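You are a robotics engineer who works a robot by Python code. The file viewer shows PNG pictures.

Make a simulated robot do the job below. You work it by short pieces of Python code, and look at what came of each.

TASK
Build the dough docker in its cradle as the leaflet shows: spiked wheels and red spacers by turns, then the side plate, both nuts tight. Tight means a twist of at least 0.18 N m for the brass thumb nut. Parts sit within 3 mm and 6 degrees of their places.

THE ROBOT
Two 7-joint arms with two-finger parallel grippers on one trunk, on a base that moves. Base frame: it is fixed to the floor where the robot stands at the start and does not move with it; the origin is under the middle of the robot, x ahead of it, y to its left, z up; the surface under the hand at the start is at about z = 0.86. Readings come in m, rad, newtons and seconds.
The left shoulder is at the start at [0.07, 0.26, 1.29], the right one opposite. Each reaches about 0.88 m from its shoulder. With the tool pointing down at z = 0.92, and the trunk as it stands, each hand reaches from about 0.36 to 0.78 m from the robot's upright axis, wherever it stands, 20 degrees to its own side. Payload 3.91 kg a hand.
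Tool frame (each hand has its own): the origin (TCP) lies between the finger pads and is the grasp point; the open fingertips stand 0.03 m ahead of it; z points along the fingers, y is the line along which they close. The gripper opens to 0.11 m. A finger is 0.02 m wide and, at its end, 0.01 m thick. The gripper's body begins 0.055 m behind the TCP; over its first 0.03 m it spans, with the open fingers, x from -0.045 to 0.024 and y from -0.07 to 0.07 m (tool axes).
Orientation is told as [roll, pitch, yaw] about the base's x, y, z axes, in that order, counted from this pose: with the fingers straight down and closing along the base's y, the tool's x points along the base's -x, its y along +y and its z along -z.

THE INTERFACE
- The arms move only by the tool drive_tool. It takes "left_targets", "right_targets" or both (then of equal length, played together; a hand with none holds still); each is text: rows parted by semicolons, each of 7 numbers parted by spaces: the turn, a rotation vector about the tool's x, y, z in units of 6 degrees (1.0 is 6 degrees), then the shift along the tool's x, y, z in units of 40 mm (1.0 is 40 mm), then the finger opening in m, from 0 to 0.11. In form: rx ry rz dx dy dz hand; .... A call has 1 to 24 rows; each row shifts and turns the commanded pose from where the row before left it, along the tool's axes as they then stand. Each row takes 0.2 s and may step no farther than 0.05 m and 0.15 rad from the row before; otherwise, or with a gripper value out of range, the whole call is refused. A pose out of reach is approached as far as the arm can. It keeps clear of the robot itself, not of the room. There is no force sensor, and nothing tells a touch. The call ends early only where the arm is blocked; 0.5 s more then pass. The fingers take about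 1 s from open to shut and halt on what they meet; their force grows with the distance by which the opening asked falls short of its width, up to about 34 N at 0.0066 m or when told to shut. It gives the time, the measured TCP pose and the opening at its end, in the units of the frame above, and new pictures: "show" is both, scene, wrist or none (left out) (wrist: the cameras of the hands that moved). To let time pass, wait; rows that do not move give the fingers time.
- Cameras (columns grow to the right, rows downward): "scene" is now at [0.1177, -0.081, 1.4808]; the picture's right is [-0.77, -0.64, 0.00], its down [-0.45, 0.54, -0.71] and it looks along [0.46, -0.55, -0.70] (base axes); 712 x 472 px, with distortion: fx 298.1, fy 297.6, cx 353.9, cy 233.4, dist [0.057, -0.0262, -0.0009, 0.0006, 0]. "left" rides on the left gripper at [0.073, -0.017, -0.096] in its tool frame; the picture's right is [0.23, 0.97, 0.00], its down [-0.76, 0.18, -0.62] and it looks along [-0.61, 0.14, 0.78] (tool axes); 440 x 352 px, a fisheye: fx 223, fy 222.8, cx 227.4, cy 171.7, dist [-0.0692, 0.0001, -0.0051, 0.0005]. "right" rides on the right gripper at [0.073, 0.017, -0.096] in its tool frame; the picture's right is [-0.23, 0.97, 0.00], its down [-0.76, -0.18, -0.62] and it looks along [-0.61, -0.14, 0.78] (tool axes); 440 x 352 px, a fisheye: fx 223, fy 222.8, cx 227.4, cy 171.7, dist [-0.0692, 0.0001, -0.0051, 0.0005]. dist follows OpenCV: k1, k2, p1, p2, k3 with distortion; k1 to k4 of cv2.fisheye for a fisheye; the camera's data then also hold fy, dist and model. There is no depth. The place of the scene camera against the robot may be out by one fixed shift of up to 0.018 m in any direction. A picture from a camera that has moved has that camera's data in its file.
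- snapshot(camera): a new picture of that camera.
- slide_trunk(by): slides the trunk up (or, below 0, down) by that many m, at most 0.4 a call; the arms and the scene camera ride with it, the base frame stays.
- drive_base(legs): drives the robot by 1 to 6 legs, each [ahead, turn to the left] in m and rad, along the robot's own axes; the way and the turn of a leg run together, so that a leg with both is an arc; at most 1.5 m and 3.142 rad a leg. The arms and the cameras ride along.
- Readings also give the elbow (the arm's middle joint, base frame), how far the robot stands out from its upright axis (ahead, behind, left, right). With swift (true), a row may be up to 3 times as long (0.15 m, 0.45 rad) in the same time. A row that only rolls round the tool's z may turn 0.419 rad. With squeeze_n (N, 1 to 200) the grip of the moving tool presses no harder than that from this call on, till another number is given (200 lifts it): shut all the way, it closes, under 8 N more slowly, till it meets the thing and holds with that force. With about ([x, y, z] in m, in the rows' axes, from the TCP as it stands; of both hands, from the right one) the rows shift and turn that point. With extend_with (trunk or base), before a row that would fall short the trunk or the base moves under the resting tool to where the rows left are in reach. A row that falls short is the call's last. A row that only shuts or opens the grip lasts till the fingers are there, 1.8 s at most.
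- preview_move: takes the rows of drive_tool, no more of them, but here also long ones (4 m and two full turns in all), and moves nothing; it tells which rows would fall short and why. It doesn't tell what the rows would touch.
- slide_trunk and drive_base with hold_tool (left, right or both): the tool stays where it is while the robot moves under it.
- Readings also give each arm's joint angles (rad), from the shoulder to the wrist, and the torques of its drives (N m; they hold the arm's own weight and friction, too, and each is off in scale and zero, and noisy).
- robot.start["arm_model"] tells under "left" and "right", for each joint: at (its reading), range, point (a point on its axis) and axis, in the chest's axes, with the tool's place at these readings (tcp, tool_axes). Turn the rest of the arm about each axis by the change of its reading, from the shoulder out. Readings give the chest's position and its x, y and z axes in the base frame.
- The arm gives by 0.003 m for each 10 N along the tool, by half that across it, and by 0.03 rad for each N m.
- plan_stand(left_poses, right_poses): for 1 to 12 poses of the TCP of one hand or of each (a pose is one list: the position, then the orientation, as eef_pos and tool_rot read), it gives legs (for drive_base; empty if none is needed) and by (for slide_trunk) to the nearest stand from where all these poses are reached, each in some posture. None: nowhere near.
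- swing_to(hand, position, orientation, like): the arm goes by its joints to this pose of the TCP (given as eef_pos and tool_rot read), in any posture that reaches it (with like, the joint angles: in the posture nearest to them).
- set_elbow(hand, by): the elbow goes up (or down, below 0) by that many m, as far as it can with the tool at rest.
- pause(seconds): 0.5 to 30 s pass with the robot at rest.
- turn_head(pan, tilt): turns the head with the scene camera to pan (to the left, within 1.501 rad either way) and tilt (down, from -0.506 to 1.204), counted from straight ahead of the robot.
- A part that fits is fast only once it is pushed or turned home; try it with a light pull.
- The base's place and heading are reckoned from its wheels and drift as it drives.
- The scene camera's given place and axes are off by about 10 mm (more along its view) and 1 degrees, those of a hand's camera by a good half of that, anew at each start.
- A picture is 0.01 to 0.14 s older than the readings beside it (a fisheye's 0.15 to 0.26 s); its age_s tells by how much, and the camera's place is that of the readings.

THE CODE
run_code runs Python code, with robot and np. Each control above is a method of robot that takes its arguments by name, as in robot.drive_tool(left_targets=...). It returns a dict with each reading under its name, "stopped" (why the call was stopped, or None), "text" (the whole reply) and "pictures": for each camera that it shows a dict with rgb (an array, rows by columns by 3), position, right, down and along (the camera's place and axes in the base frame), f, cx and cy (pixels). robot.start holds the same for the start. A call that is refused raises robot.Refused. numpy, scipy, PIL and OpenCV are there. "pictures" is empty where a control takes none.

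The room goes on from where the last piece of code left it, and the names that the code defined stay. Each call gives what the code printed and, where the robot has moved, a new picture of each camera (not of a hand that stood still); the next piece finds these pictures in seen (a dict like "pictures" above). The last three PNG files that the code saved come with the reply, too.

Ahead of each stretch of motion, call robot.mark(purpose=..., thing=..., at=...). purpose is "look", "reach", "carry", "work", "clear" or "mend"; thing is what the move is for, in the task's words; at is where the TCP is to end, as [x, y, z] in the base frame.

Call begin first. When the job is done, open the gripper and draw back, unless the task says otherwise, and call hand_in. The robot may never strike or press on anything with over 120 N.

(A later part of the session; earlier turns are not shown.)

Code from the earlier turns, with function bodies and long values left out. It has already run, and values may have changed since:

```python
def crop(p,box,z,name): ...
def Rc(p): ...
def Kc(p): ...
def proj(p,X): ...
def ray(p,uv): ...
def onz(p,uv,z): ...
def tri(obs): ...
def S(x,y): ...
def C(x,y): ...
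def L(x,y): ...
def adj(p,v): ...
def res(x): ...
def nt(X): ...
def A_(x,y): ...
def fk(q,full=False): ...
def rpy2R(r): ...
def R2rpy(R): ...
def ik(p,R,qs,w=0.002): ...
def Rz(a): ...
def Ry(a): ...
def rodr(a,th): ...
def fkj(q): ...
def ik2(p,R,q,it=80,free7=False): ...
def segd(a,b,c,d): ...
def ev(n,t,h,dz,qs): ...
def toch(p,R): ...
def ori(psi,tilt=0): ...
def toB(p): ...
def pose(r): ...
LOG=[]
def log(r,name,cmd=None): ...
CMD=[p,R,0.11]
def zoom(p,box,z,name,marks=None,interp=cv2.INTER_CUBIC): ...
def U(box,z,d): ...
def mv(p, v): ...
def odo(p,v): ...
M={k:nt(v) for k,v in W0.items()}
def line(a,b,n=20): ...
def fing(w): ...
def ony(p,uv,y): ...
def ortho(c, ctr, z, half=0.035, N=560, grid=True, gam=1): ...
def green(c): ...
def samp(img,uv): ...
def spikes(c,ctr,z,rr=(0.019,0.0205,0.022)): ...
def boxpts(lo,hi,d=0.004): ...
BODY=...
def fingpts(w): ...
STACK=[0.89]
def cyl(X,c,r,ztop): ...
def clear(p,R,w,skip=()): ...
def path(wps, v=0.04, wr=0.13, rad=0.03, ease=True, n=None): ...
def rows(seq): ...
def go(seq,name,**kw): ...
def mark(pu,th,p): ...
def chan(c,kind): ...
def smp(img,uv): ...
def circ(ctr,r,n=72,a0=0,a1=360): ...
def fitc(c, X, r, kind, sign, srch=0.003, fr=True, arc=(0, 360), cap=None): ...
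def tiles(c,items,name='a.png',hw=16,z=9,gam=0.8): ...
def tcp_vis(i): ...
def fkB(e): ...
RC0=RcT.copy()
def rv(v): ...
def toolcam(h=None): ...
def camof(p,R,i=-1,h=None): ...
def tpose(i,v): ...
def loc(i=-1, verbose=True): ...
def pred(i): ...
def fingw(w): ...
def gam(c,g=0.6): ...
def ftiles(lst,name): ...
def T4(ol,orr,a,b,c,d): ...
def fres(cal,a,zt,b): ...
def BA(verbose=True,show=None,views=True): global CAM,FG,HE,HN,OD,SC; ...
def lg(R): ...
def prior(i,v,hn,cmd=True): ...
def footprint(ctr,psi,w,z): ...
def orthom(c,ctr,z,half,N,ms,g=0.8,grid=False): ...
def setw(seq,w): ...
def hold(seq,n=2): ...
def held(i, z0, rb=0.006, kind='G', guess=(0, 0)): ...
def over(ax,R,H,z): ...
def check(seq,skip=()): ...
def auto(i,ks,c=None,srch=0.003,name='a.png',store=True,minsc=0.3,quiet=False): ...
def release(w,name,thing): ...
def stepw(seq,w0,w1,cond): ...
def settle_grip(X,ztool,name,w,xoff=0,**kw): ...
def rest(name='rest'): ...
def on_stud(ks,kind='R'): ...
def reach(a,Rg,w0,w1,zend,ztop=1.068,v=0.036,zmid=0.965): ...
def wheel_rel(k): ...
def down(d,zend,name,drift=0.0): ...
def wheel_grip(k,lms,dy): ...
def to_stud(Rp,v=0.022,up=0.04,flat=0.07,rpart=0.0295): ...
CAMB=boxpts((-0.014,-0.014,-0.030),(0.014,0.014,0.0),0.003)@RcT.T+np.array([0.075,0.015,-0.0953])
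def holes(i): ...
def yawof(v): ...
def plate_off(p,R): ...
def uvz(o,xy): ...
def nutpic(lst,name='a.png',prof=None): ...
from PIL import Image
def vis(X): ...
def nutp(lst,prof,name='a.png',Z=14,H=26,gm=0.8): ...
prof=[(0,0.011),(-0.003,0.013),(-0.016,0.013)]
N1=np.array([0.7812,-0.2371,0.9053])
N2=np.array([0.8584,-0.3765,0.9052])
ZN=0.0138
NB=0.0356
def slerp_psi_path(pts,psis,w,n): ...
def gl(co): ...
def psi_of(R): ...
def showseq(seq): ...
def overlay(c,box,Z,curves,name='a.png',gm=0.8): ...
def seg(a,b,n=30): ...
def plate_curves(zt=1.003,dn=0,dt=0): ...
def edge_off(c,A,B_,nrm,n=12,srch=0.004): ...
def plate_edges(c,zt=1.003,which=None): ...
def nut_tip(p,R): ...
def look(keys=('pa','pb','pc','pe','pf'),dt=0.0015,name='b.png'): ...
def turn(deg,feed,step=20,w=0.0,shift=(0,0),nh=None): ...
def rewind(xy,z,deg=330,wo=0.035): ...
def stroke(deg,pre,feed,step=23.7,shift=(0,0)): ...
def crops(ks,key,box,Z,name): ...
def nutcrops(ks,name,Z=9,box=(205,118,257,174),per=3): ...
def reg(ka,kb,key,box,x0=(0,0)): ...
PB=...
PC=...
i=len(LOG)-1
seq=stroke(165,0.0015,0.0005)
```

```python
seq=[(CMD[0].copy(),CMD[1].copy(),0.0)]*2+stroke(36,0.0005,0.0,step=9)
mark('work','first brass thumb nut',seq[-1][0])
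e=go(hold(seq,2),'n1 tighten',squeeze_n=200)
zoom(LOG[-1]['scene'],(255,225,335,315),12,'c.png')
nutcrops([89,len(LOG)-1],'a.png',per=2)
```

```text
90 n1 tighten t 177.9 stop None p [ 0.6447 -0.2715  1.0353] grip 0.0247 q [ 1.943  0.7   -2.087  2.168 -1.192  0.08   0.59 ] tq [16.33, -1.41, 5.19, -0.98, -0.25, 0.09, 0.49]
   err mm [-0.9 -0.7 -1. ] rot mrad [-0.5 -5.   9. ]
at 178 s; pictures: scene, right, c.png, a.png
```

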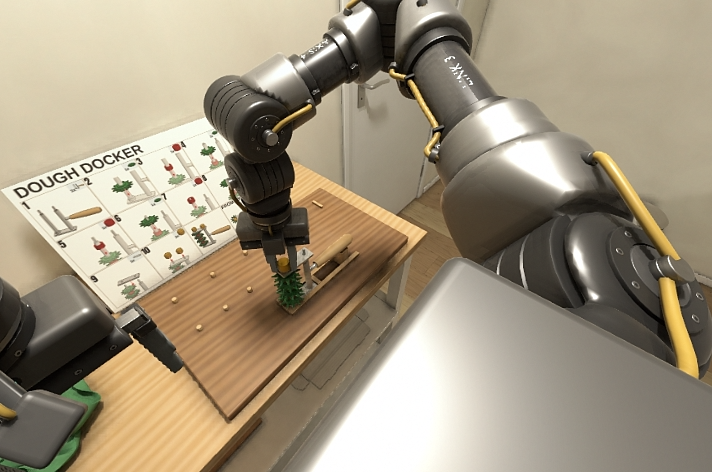

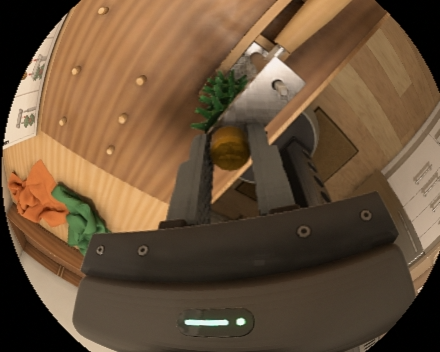

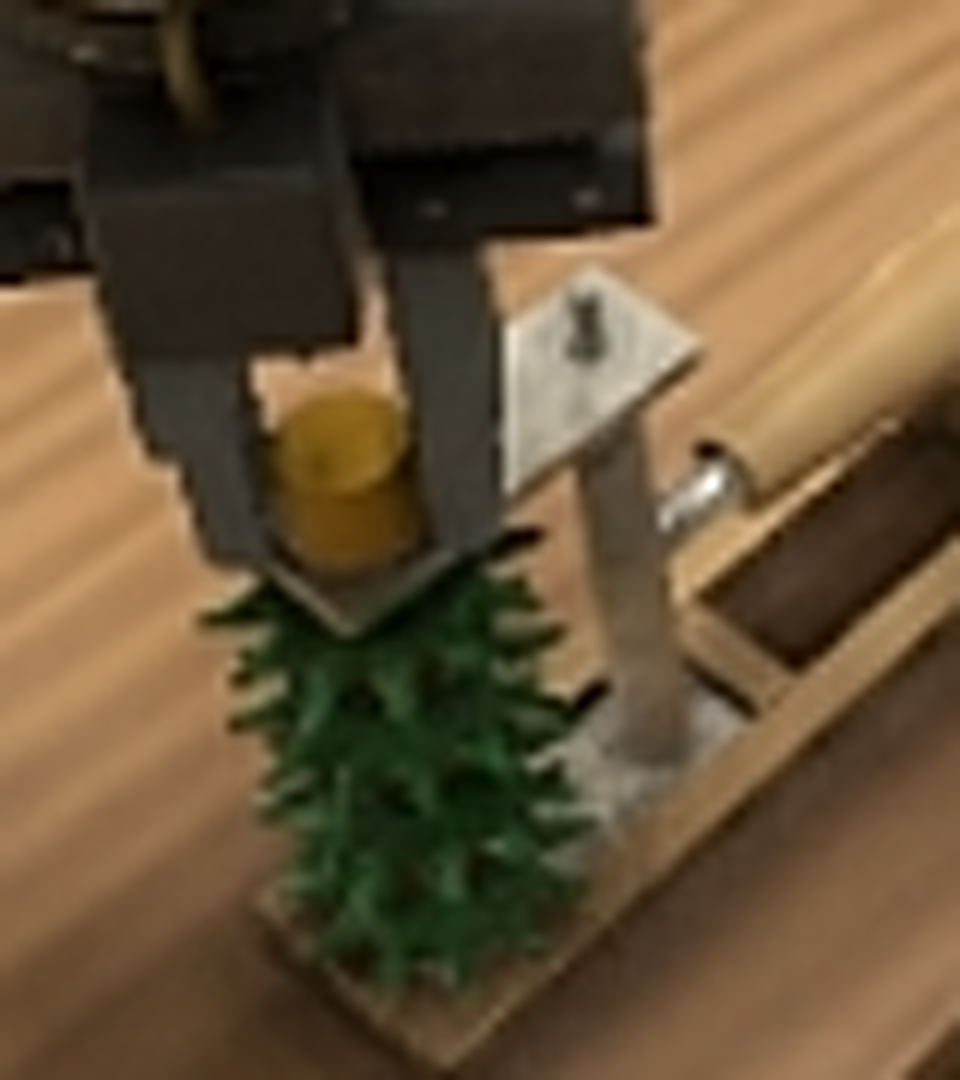

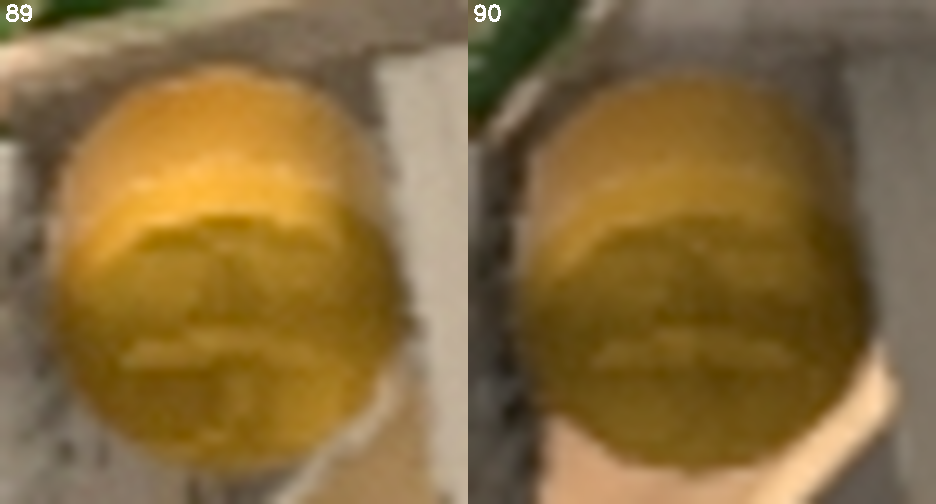

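```python
print([k for k in CAM.keys()])
Image.fromarray(CAM['S0']['rgb']).resize((1424,944),Image.BICUBIC).save('a.png')
Image.fromarray(LOG[64]['scene']['rgb']).resize((1424,944),Image.BICUBIC).save('b.png')
Image.fromarray(CAM[0]['rgb']).resize((1320,1056),Image.BICUBIC).save('c.png')
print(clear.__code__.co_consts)
print(CAMB, BODY.min(0), BODY.max(0))
```

```text
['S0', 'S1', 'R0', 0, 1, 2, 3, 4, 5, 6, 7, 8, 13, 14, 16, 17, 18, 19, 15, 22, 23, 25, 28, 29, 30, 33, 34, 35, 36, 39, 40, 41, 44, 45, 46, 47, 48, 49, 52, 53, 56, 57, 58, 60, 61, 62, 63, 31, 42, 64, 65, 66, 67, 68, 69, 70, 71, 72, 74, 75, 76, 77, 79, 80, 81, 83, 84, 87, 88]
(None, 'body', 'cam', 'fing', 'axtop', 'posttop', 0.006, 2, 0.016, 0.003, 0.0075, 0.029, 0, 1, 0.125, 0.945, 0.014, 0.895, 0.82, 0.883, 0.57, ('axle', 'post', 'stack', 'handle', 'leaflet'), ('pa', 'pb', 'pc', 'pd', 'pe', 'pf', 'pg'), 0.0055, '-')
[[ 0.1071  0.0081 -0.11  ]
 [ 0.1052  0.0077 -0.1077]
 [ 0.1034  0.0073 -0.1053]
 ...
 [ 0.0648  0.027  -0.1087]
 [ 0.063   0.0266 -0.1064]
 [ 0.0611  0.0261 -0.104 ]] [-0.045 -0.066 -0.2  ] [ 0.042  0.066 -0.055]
at 178 s; pictures: a.png, b.png, c.png
```

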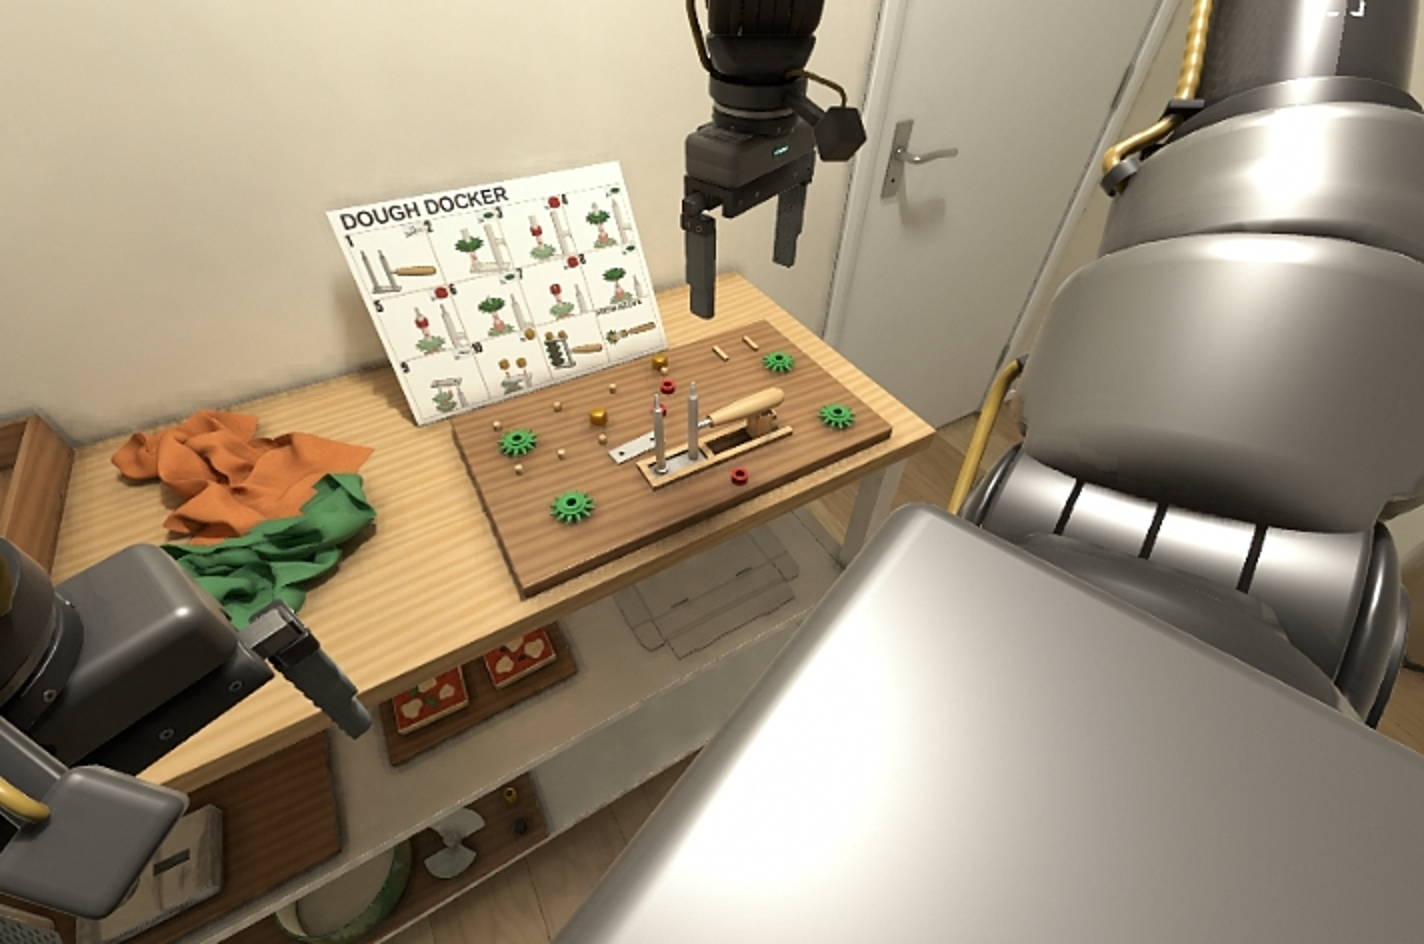

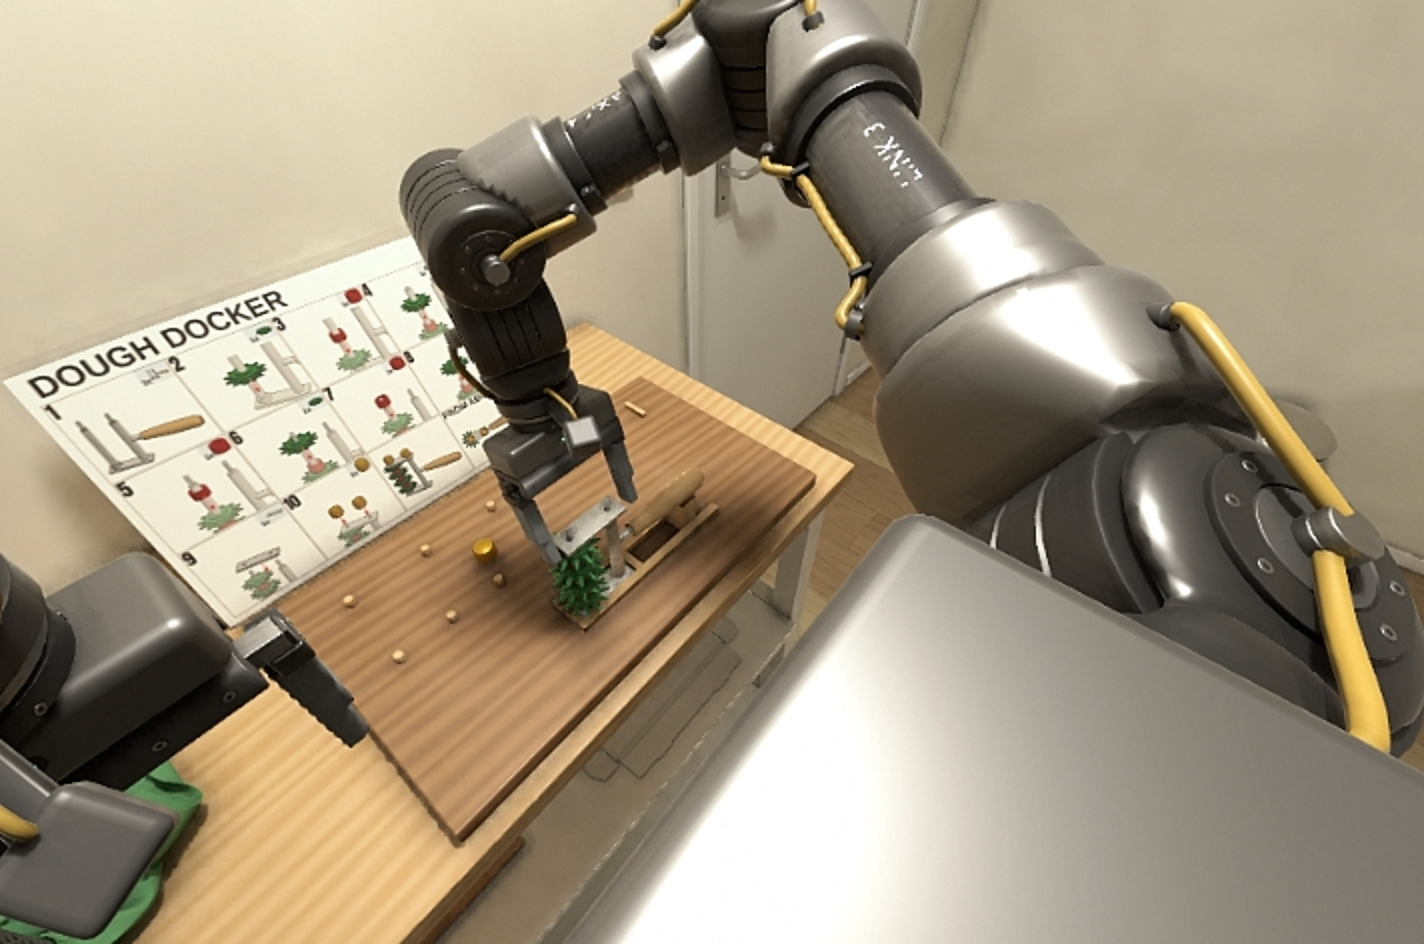

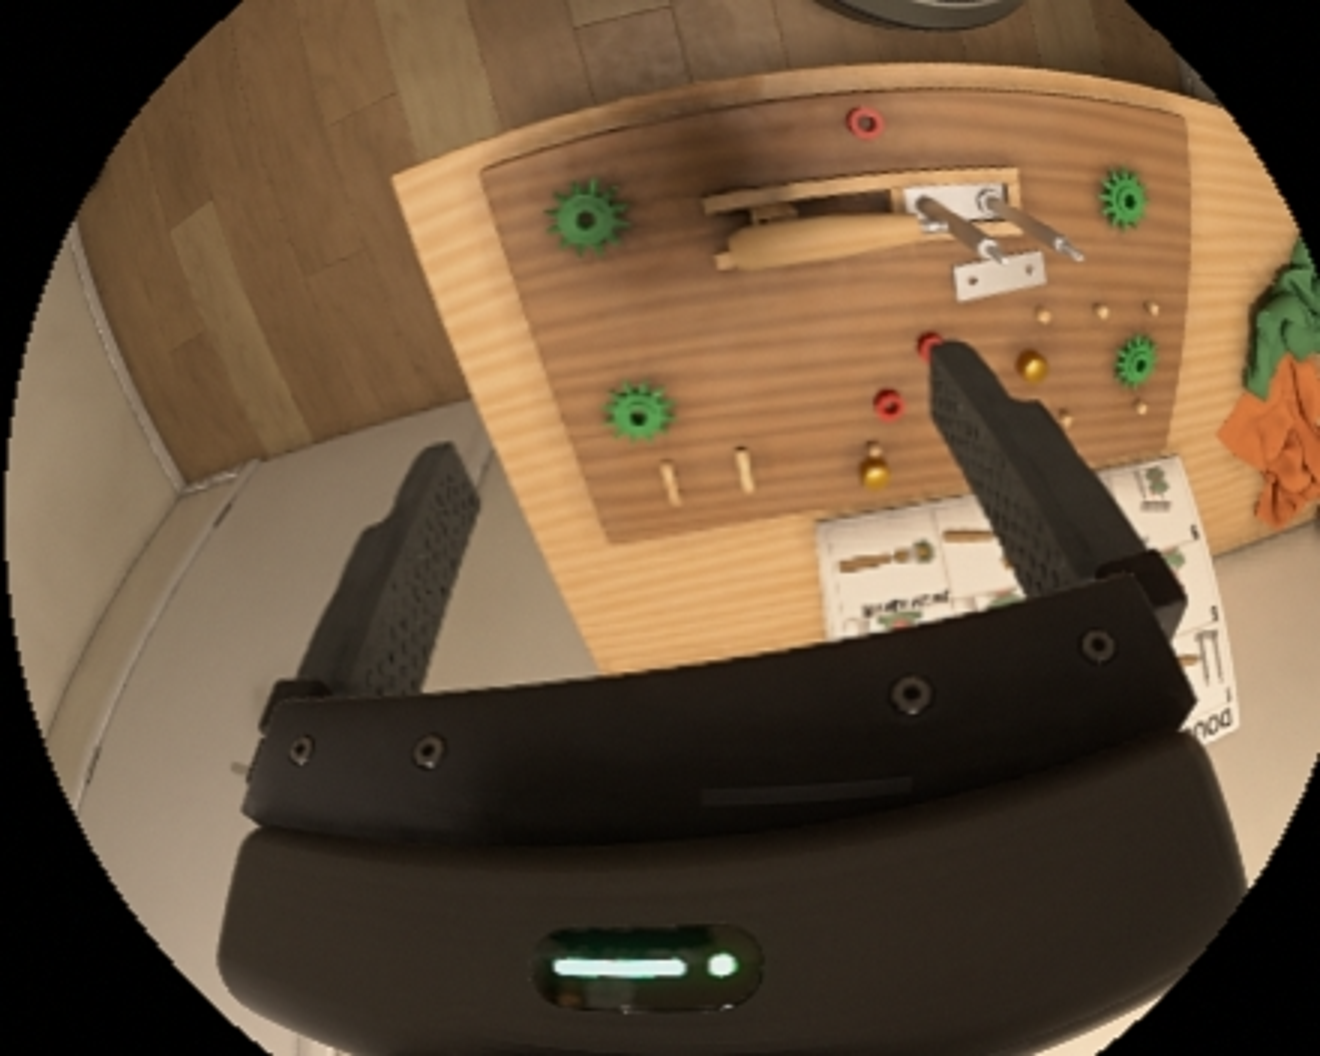

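```python
print(tri([(CAM['S0'],(162.75,105.25)),(CAM[0],(413,242.7))]))
print(tri([(CAM['S0'],(333.75,174.75)),(CAM[0],(272.3,173.3))]))
print(tri([(CAM['S0'],(209,213)),(CAM[0],(393,151.7))]))
STACK[0]=1.025
pc0=CMD[0].copy(); ps0=psi_of(CMD[1]); print(ps0)
for ps in (315,325,335,345):
    qq=np.array(LOG[-1]['q']); qq[6]=-2.5
    qq,er=ik2(*toch(N2+[0,0,ZN],ori(ps)),qq,free7=True)
    print(ps,np.round(qq,2),er,sorted([(round(v*1000),k) for k,v in clear(N2+[0,0,ZN],ori(ps),0.04).items()])[:4], sorted([(round(v*1000),k) for k,v in clear(N2+[0,0,ZN],ori(ps),0.025).items()])[:2])
```

```text
(array([ 1.0716, -0.0139,  1.1316]), [array([-0.4, -0.8]), array([-0.1, -0.6])])
(array([ 0.9273, -0.4261,  0.8624]), [array([-0.4, -0.4]), array([-0.4, -0.6])])
(array([ 0.9268, -0.0093,  0.8687]), [array([-0.3, -0.4]), array([-0.2, -0.4])])
136.99999999999994
315 [ 1.5   0.43 -1.98  0.71 -1.22  0.28 -3.57] 3.0260481691935326e-16 [(4, 'fing-pg'), (11, 'fing-leaflet'), (23, 'body-leaflet'), (66, 'fing-pf')] [(0, 'fing-pg'), (15, 'fing-leaflet')]
325 [ 1.5   0.43 -1.98  0.71 -1.22  0.28 -3.74] 2.9551897835906647e-16 [(7, 'fing-pg'), (13, 'fing-leaflet'), (26, 'body-leaflet'), (62, 'fing-pf')] [(2, 'fing-pg'), (16, 'fing-leaflet')]
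335 [ 1.5   0.43 -1.98  0.71 -1.22  0.28 -3.92] 3.237474512789531e-16 [(10, 'fing-pg'), (16, 'fing-leaflet'), (31, 'body-leaflet'), (59, 'fing-pf')] [(5, 'fing-pg'), (19, 'fing-leaflet')]
345 [ 1.5   0.43 -1.98  0.71 -1.22  0.28 -4.09] 3.42309681218549e-16 [(14, 'fing-pg'), (20, 'fing-leaflet'), (38, 'body-leaflet'), (56, 'fing-pf')] [(8, 'fing-pg'), (21, 'fing-leaflet')]
at 178 s; pictures: none, as the robot has not moved
```

```python
Rc=CMD[1].copy()
rel=[(pc0+[0,0,0.0005],Rc,0.04)]
pN=N2+[0,0,ZN+0.005]-np.array([0.001,0.002,0])
sv=[CMD[0].copy(),CMD[1].copy(),CMD[2]]
wps=[(pc0+[0,0,0.042],Rc,0.04),(np.array([0.72,-0.305,1.075]),ori(155),0.04),(np.array([0.835,-0.367,1.01]),ori(176),0.04),(np.array([pN[0],pN[1],0.962]),ori(180),0.04),(pN,ori(180),0.04)]
seq=[(pc0,Rc,0.04)]+hold(path(wps,v=0.036,wr=0.13,rad=0.025),2)
seq=[(s_[0],s_[1],0.04) for s_ in seq]
showseq(seq)
print(check(seq[3:],skip=()))
pv=robot.preview_move(right_targets=rows(seq)); print(pv['text'])
```

```text
[ 0.6456 -0.2707  1.0363] 137.0 0.04 [ 1.92  0.71 -2.05  2.16 -1.22  0.09  0.59]
[ 0.6456 -0.2707  1.0552] 137.0 0.04 [ 1.98  0.71 -2.06  2.17 -1.22  0.13  0.6 ]
[ 0.656  -0.2755  1.0756] 139.3 0.04 [ 2.03  0.71 -2.07  2.13 -1.23  0.2   0.52]
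[ 0.6845 -0.2887  1.0766] 146.4 0.04 [ 2.02  0.71 -2.09  2.01 -1.24  0.22  0.28]
[ 0.7139 -0.3024  1.0738] 153.5 0.04 [ 2.    0.69 -2.1   1.87 -1.24  0.24  0.03]
[ 0.7414 -0.3165  1.0629] 158.9 0.04 [ 1.96  0.68 -2.1   1.73 -1.25  0.25 -0.18]
[ 0.7684 -0.3311  1.0476] 163.8 0.04 [ 1.9   0.66 -2.1   1.58 -1.25  0.25 -0.38]
[ 0.7954 -0.3457  1.0324] 168.8 0.04 [ 1.84  0.62 -2.09  1.41 -1.25  0.27 -0.59]
[ 0.8222 -0.3601  1.0167] 173.7 0.04 [ 1.78  0.58 -2.08  1.22 -1.25  0.3  -0.8 ]
[ 0.8425 -0.3708  0.9935] 177.4 0.04 [ 1.7   0.53 -2.07  1.03 -1.25  0.31 -0.98]
[ 0.8552 -0.3774  0.9613] 179.9 0.04 [ 1.6   0.48 -2.04  0.86 -1.24  0.31 -1.13]
[ 0.8574 -0.3785  0.936 ] 180.0 0.04 [ 1.54  0.45 -2.    0.77 -1.23  0.29 -1.18]
[ 0.8574 -0.3785  0.924 ] 180.0 0.04 [ 1.51  0.44 -1.99  0.74 -1.22  0.28 -1.2 ]
[ 0.8574 -0.3785  0.924 ] 180.0 0.04 [ 1.51  0.44 -1.99  0.74 -1.22  0.28 -1.2 ]
[ 0.8574 -0.3785  0.924 ] 180.0 0.04 [ 1.51  0.44 -1.99  0.74 -1.22  0.28 -1.2 ]
12 rows; nearest mm: [('fing-stack', 1), ('fing-pg', 13), ('fing-post', 15), ('fing-axle', 20)]
0.0014371881254293672
every row is in reach
at 178 s; pictures: scene
```

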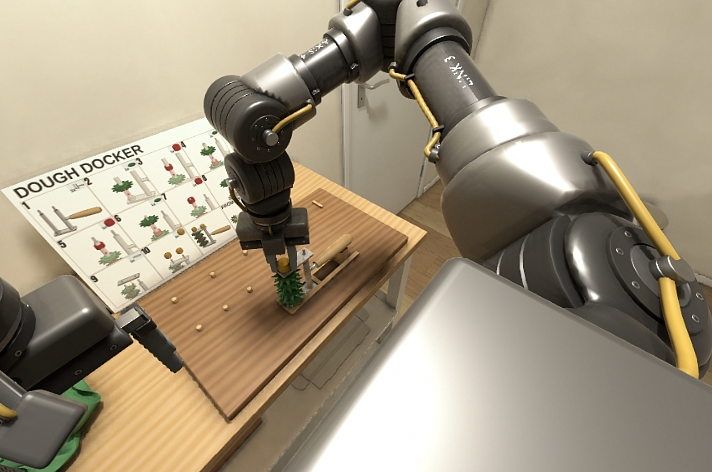

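```python
mark('clear','first brass thumb nut',pc0)
e=go(seq[:1],'release n1')
mark('reach','second brass thumb nut',pN)
e=go(seq[1:],'at n2')
i=len(LOG)-1
print(pred(i) is not None)
auto(i,['pa','pb','pe','pf','pg'],None,0.004,'a.png')
Image.fromarray(LOG[i]['cam']['rgb']).resize((1320,1056),Image.BICUBIC).save('b.png')
zoom(LOG[-1]['scene'],(255,225,335,315),12,'c.png')
```

```text
91 release n1 t 178.7 stop None p [ 0.6457 -0.2711  1.0355] grip 0.0397 q [ 1.939  0.705 -2.087  2.162 -1.189  0.086  0.592] tq [18.28, -2.0, 6.38, -0.69, 0.0, 0.02, 0.05]
   err mm [ 0.  -0.4 -0.8] rot mrad [ 3.5  0.8 -1. ]
92 at n2 t 181.9 stop None p [ 0.8554 -0.378   0.9234] grip 0.0397 q [ 1.593  0.436 -2.234  0.869 -1.058  0.422 -1.023] tq [25.89, 0.17, 3.69, -2.99, -0.13, 0.0, 0.06]
   err mm [-2.   0.5 -0.6] rot mrad [-1.   2.  -0.5]
Traceback (most recent call last):
  File "code24", line 68, in pred
    def pred(i): loc(i,False); return CAM[i%len(LOG)]
                 ~~~^^^^^^^^^
  File "code24", line 65, in loc
    z=least_squares(f,np.zeros(6),loss='soft_l1',x_scale=0.001); TV[i]=z.x; p,R=tpose(i,z.x); CAM[i]=camof(p,R,i); cm=LOG[i]['cmd']
  File "code24", line 62, in f
    r=[prior(i,v,HN)]
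       ~~~~~^^^^^^^^
  File "code37", line 8, in prior
    r=[v[:3]/0.0008,v[3:]/0.0012,(p+R@(TC0+hn[:3])-e['cam']['position'])/0.0009,lg(R@RC0@rv(hn[3:])@Rc(e['cam']).T)/0.0012]
                                                                                                    ~~^^^^^^^^^^
TypeError: 'numpy.ndarray' object is not callable
at 182 s; pictures: scene, right
```

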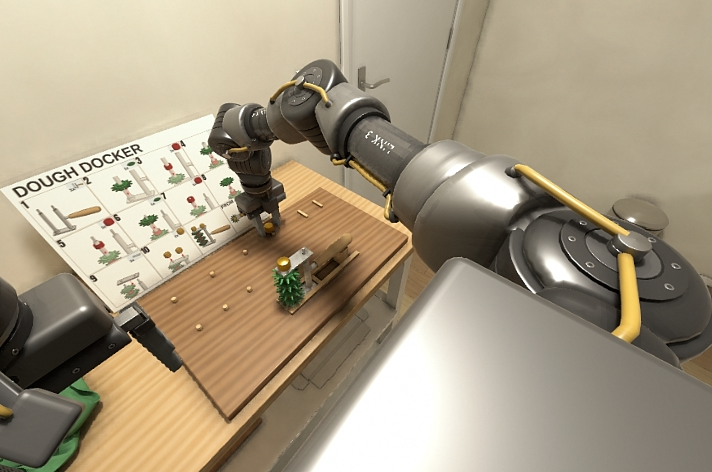

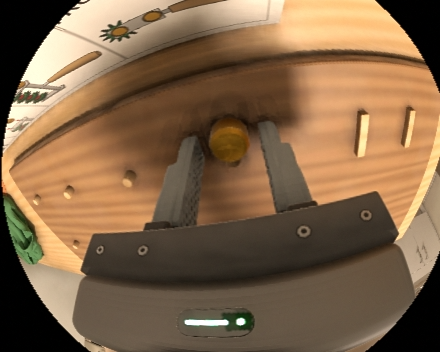

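```python
def Rc(c): return np.array([c['right'],c['down'],c['along']]).T
print(np.round(LOG[-1]['R']@RC0@Rc(LOG[-1]['cam']).T,3))
print(loc(88))
i=len(LOG)-1
auto(i,['pc','pd','pe','pf'],None,0.004,'a.png')
p,R=loc(i)
print('N2 in tool',R.T@(N2-p))
nutp([(CAM[i],N2),(CAM[65],N1)],prof,'b.png')
zoom(LOG[-1]['scene'],(255,225,335,315),12,'c.png')
```

```text
[[ 1.     0.    -0.002]
 [ 0.     1.     0.   ]
 [ 0.002 -0.     1.   ]]
loc 88 [ 0.6431 -0.2693  1.0375] vs cmd [-1.2  0.6 -1.3  1.  -1.1 -2.4] {'pa': [0.2, -0.0], 'pb': [-0.0, -0.1], 'pc': [-0.0, -0.1], 'pe': [-0.1, -0.0]}
(array([ 0.6431, -0.2693,  1.0375]), array([[-0.9263,  0.3769,  0.0011],
       [ 0.3769,  0.9263,  0.001 ],
       [-0.0007,  0.0014, -1.    ]]))
pc [-1.   0.7] r4.6 q0.52 | pd [-0.6  0.2] r4.9 q0.53 | pe [-0.5  0.2] r5.0 q0.52 | pf [-0.4 -0.1] r4.5 q0.48 | 
loc 92 [ 0.8563 -0.3775  0.9236] vs cmd [-1.1  1.  -0.4 -1.5  2.9 -0.9] {'pc': [0.0, -0.1], 'pd': [-0.1, -0.1], 'pe': [0.0, -0.0], 'pf': [-0.0, 0.1]}
N2 in tool [ 0.0022 -0.001   0.0184]
at 182 s; pictures: a.png, b.png, c.png
```

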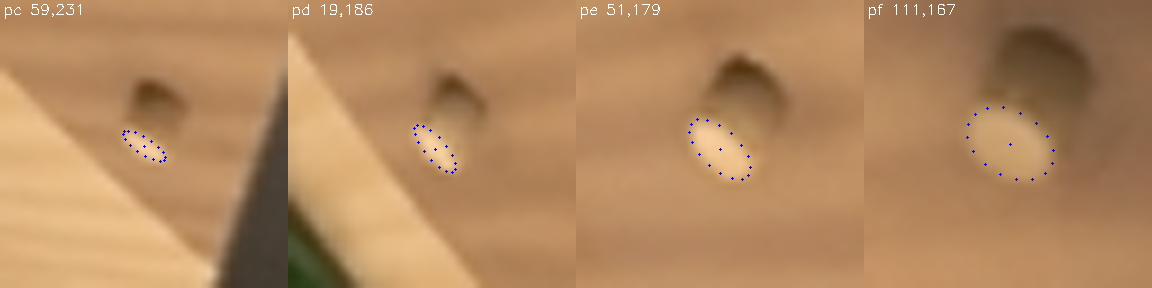

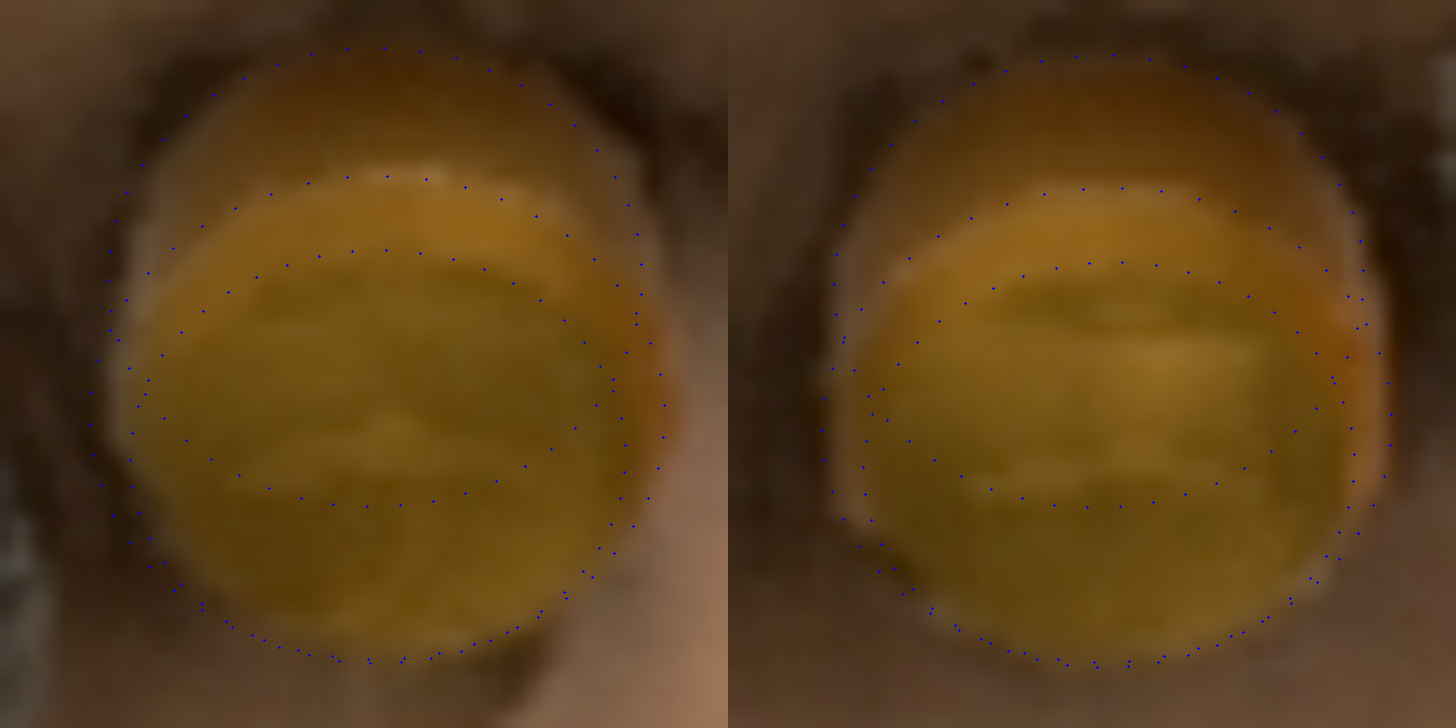

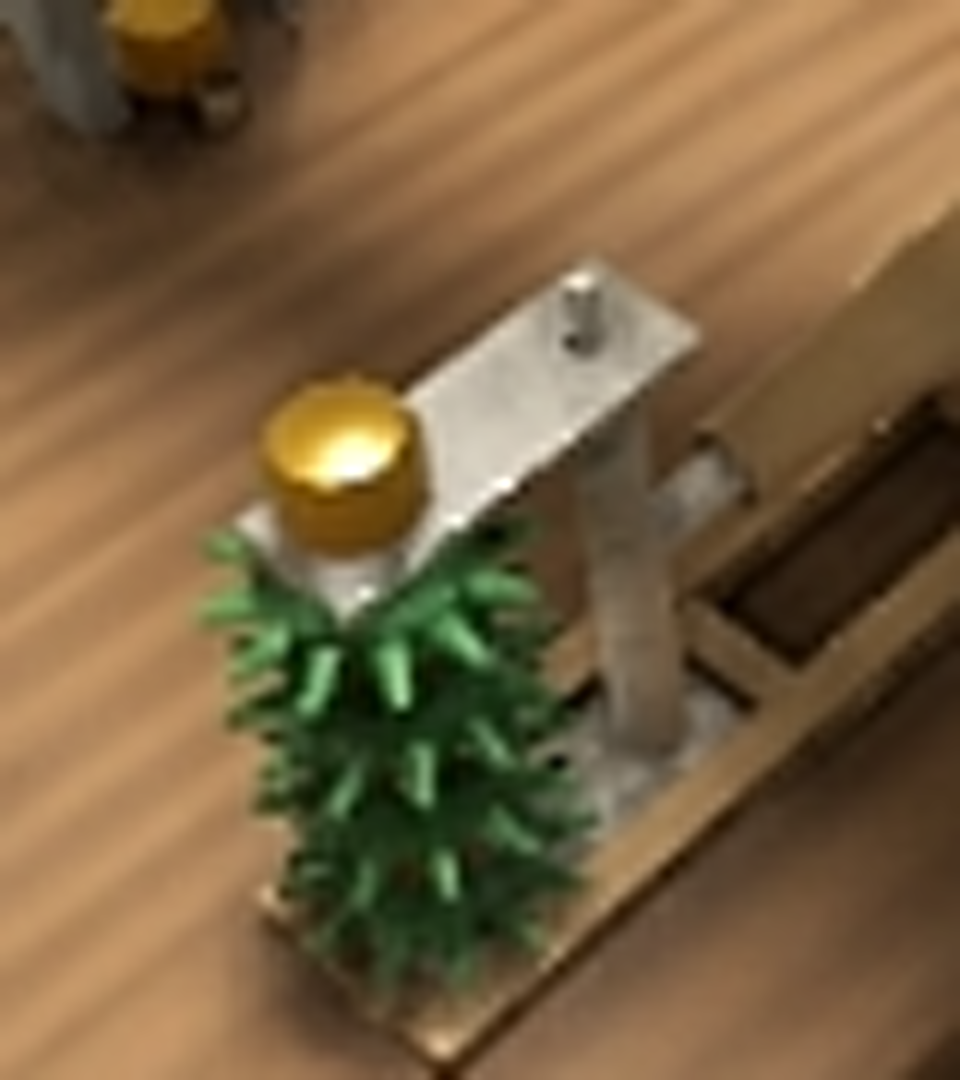

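```python
N2=np.array([0.8587,-0.3772,0.9052])
mark('reach','second brass thumb nut',N2+[0,0,ZN])
settle_grip(N2,ZN,'grip n2',0.0,squeeze_n=200)
i=len(LOG)-1
auto(i,['pc','pd','pe','pf'],None,0.004,'a.png')
p,R=loc(i)
print('N2 in tool',R.T@(N2-p))
print(reg(66,i,'cam',(218,155,244,172)),reg(66,i,'cam',(218,122,244,145)))
nutp([(CAM[i],p+R@np.array([0,0,(R.T@(N2-p))[2]])),(CAM[i],N2)],prof,'b.png')
```

```text
shift [ 2.4674 -0.3224  4.6053]
93 grip n2 t 182.6 stop None p [ 0.8598 -0.3775  0.9188] grip 0.0248 q [ 1.581  0.421 -2.244  0.831 -1.051  0.442 -1.033] tq [25.21, 0.75, 3.72, -2.86, -0.01, -0.16, 0.09]
   err mm [-0.1  0.7 -0.6] rot mrad [-1.   2.  -0.5]
pc [ 1.2 -1.3] r4.8 q0.49 | pd [ 0.  -2.2] r4.6 q0.55 | pe [ 0.9 -1.1] r4.7 q0.51 | pf [ 0.9 -0.8] r4.6 q0.48 | 
loc 93 [ 0.8595 -0.3774  0.9195] vs cmd [-0.4  0.8  0.1 -0.3  3.3 -1.2] {'pc': [0.1, -0.0], 'pd': [-0.4, -0.3], 'pe': [0.1, 0.1], 'pf': [-0.0, 0.2]}
N2 in tool [-0.0007 -0.0002  0.0143]
[-2.47 -2.32] [0.65 0.41]
at 183 s; pictures: scene, right, a.png, b.png
```

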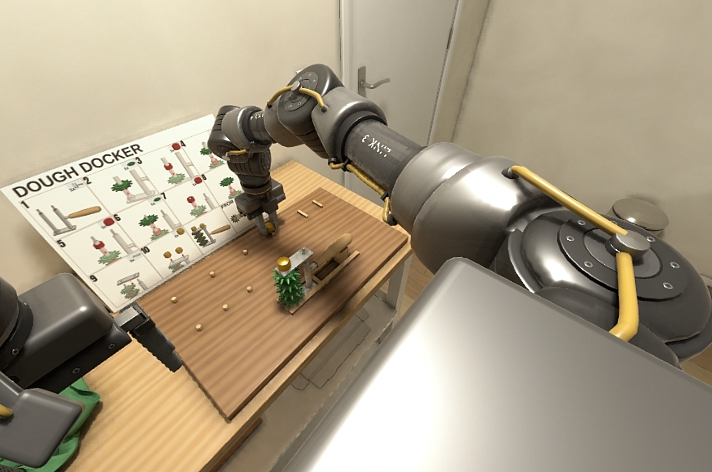

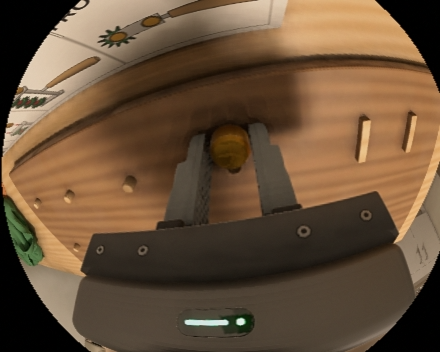

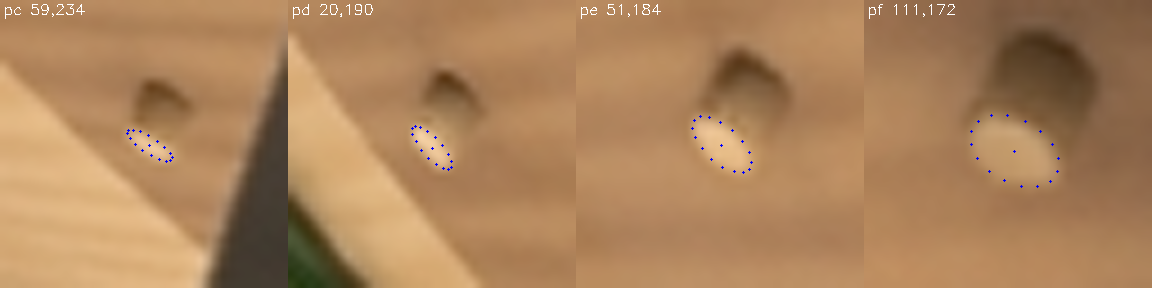

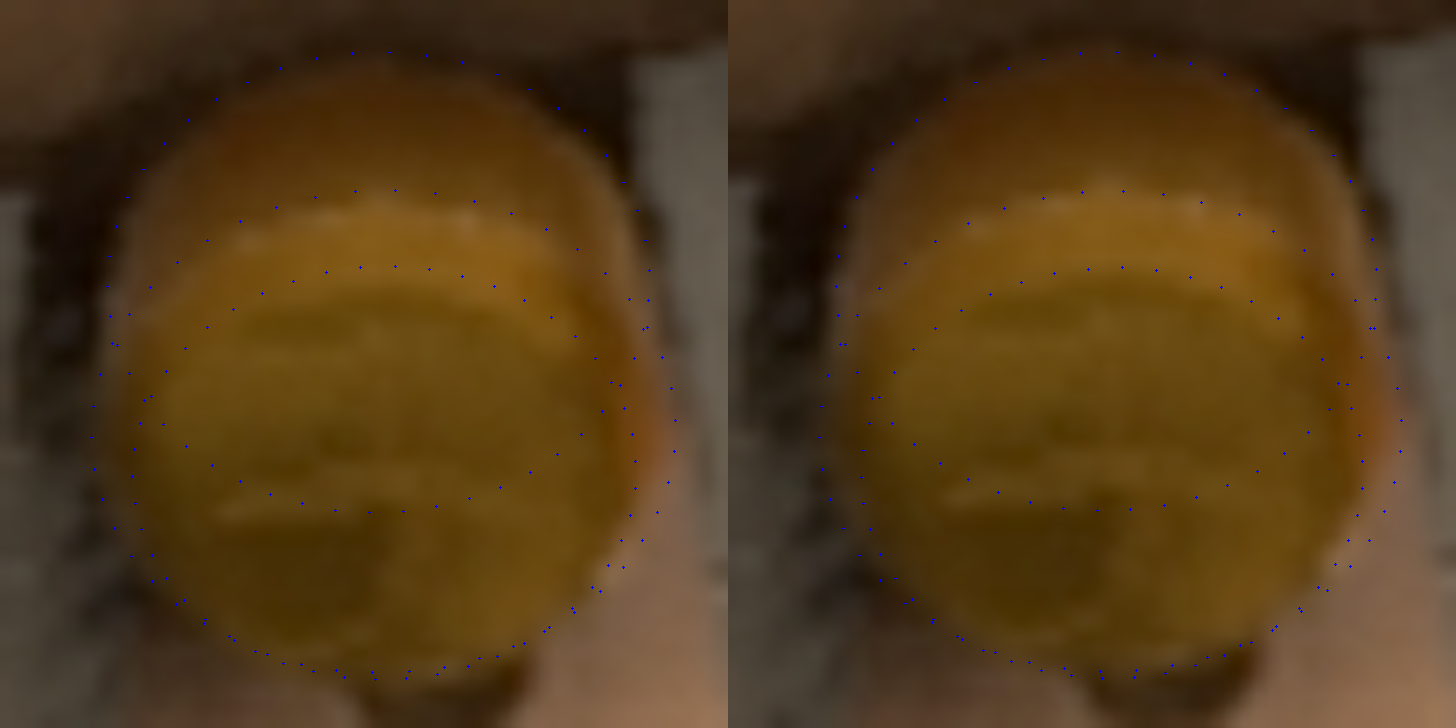

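```python
NH=np.array([-0.0006,0.0,0.0143])
PON=M['posttop']+[0.0,0.0012,0]
pc0=CMD[0].copy()
PSI2=330
ph=np.array([PON[0]-0.0008,PON[1]-0.0008,PON[2]+NB+0.009])
wps=[(pc0+[-0.001,0,0.04],ori(184),0.0),(np.array([0.825,-0.368,1.03]),ori(222),0.0),(np.array([0.735,-0.343,1.082]),ori(278),0.0),(np.array([ph[0]+0.005,ph[1]-0.001,1.081]),ori(PSI2-4),0.0),(ph,ori(PSI2),0.0)]
seq=hold(path(wps,v=0.036,wr=0.24,rad=0.03),3)
showseq(seq)
print(check(seq))
pv=robot.preview_move(right_targets=rows(seq),swift=True); print(pv['text'])
```

```text
[ 0.8594 -0.3782  0.9381] 181.9 0.0 [ 1.54  0.44 -2.01  0.75 -1.23  0.3  -1.22]
[ 0.8548 -0.3769  0.9642] 188.8 0.0 [ 1.61  0.48 -2.04  0.87 -1.24  0.31 -1.28]
[ 0.843  -0.3734  0.9925] 201.8 0.0 [ 1.69  0.53 -2.07  1.02 -1.25  0.31 -1.42]
[ 0.831  -0.3698  1.0154] 214.8 0.0 [ 1.76  0.56 -2.09  1.14 -1.25  0.32 -1.58]
[ 0.815  -0.3653  1.0337] 227.8 0.0 [ 1.82  0.6  -2.1   1.27 -1.26  0.31 -1.73]
[ 0.7948 -0.3596  1.0474] 240.8 0.0 [ 1.88  0.64 -2.11  1.41 -1.26  0.3  -1.87]
[ 0.774  -0.3538  1.0595] 253.8 0.0 [ 1.93  0.68 -2.12  1.53 -1.26  0.29 -2.02]
[ 0.7531 -0.348   1.0712] 266.7 0.0 [ 1.98  0.71 -2.13  1.65 -1.27  0.28 -2.17]
[ 0.7315 -0.3422  1.0789] 279.7 0.0 [ 2.01  0.74 -2.13  1.76 -1.27  0.27 -2.33]
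[ 0.7086 -0.3363  1.0817] 292.7 0.0 [ 2.04  0.77 -2.12  1.87 -1.27  0.25 -2.48]
[ 0.6852 -0.3303  1.0814] 305.7 0.0 [ 2.06  0.79 -2.12  1.98 -1.27  0.23 -2.62]
[ 0.6572 -0.3232  1.0792] 318.7 0.0 [ 2.07  0.82 -2.11  2.1  -1.27  0.2  -2.76]
[ 0.6464 -0.3205  1.0721] 327.6 0.0 [ 2.05  0.83 -2.1   2.15 -1.26  0.18 -2.88]
[ 0.6436 -0.32    1.0617] 330.0 0.0 [ 2.02  0.84 -2.09  2.16 -1.26  0.15 -2.91]
[ 0.6436 -0.32    1.0617] 330.0 0.0 [ 2.02  0.84 -2.09  2.16 -1.26  0.15 -2.91]
[ 0.6436 -0.32    1.0617] 330.0 0.0 [ 2.02  0.84 -2.09  2.16 -1.26  0.15 -2.91]
[ 0.6436 -0.32    1.0617] 330.0 0.0 [ 2.02  0.84 -2.09  2.16 -1.26  0.15 -2.91]
17 rows; nearest mm: [('fing-stack', 7), ('fing-pg', 9), ('fing-post', 17), ('fing-axle', 27)]
0.006725752337483737
every row is in reach
at 183 s; pictures: scene
```

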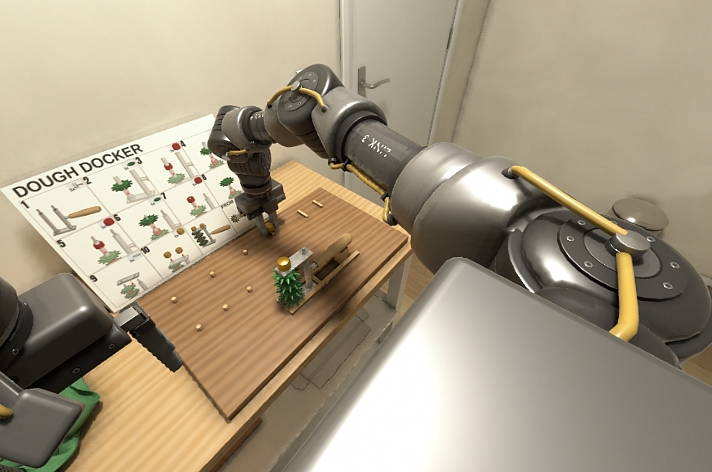

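```python
PSI2=328
wps=[(pc0+[0.0015,0,0.045],ori(184),0.0),(np.array([0.825,-0.368,1.03]),ori(222),0.0),(np.array([0.735,-0.343,1.082]),ori(277),0.0),(np.array([ph[0]+0.005,ph[1]-0.001,1.081]),ori(PSI2-4),0.0),(ph,ori(PSI2),0.0)]
seq=hold(path(wps,v=0.036,wr=0.24,rad=0.03),3)
print([np.round(s_[0],4).tolist() for s_ in seq[:3]])
mark('carry','second brass thumb nut',ph)
e=go(seq,'n2 over post',swift=True)
i=len(LOG)-1
auto(i,['pa','pb','pc','pe','pf','pg'],None,0.003,'a.png')
p,R=loc(i)
plate_edges(CAM[i])
print('stud - nut',(PON-nut_tip(p,R))*1000)
overlay(CAM[i],(185,55,315,175),10,plate_curves(dt=0.0012),'b.png')
overlay(CAM[i],(185,55,315,175),10,[],'c.png');
```

```text
[[0.8605, -0.3782, 0.9381], [0.8577, -0.3772, 0.9646], [0.8461, -0.3739, 0.9918]]
94 n2 over post t 186.1 stop None p [ 0.6423 -0.3207  1.0587] grip 0.0251 q [ 2.103  0.796 -2.243  2.168 -1.145  0.15  -2.864] tq [17.11, -4.83, 6.21, -1.29, -0.06, 0.04, 0.09]
   err mm [-1.3 -0.7 -3. ] rot mrad [-1.6 -2.5 -2.4]
pa [ 0.8 -1. ] r4.8 q0.65 | pb [ 0.7 -0.9] r4.7 q0.61 | pc [ 1.1 -0.9] r4.6 q0.66 | pe [ 1.1 -1. ] r4.7 q0.64 | pf [ 1.4 -1. ] r4.9 q0.53 | pg(NO) [-4.  -2.1] r5.0 q0.14 | 
loc 94 [ 0.6423 -0.3193  1.0588] vs cmd [-1.3  0.7 -3.  -0.4 -2.1 -0.1] {'pa': [0.1, -0.0], 'pb': [0.1, 0.1], 'pc': [-0.0, -0.1], 'pe': [0.0, -0.1], 'pf': [-0.1, -0.2]}
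-n [ 0.5  0.5  3.6  0.1  0.2 -0.1  0.   1.4  0.9 -0.3 -0.6 -0.5]
+n [-3.   2.8 -4.   1.  -3.2  3.2  0.1 -4.   0.4  3.9 -4.  -1.5]
+t [ 1.4  1.7  1.2  1.4  1.1  1.1  0.4  0.8 -2.1 -1.2 -1.5  1.4]
-t [-3.2  4.   4.  -3.1 -2.3 -3.3  2.9  0.   0.2  2.6 -2.9 -3.2]
stud - nut [ 1.5349  0.4622 -6.0321]
at 186 s; pictures: scene, right, a.png, b.png, c.png
```

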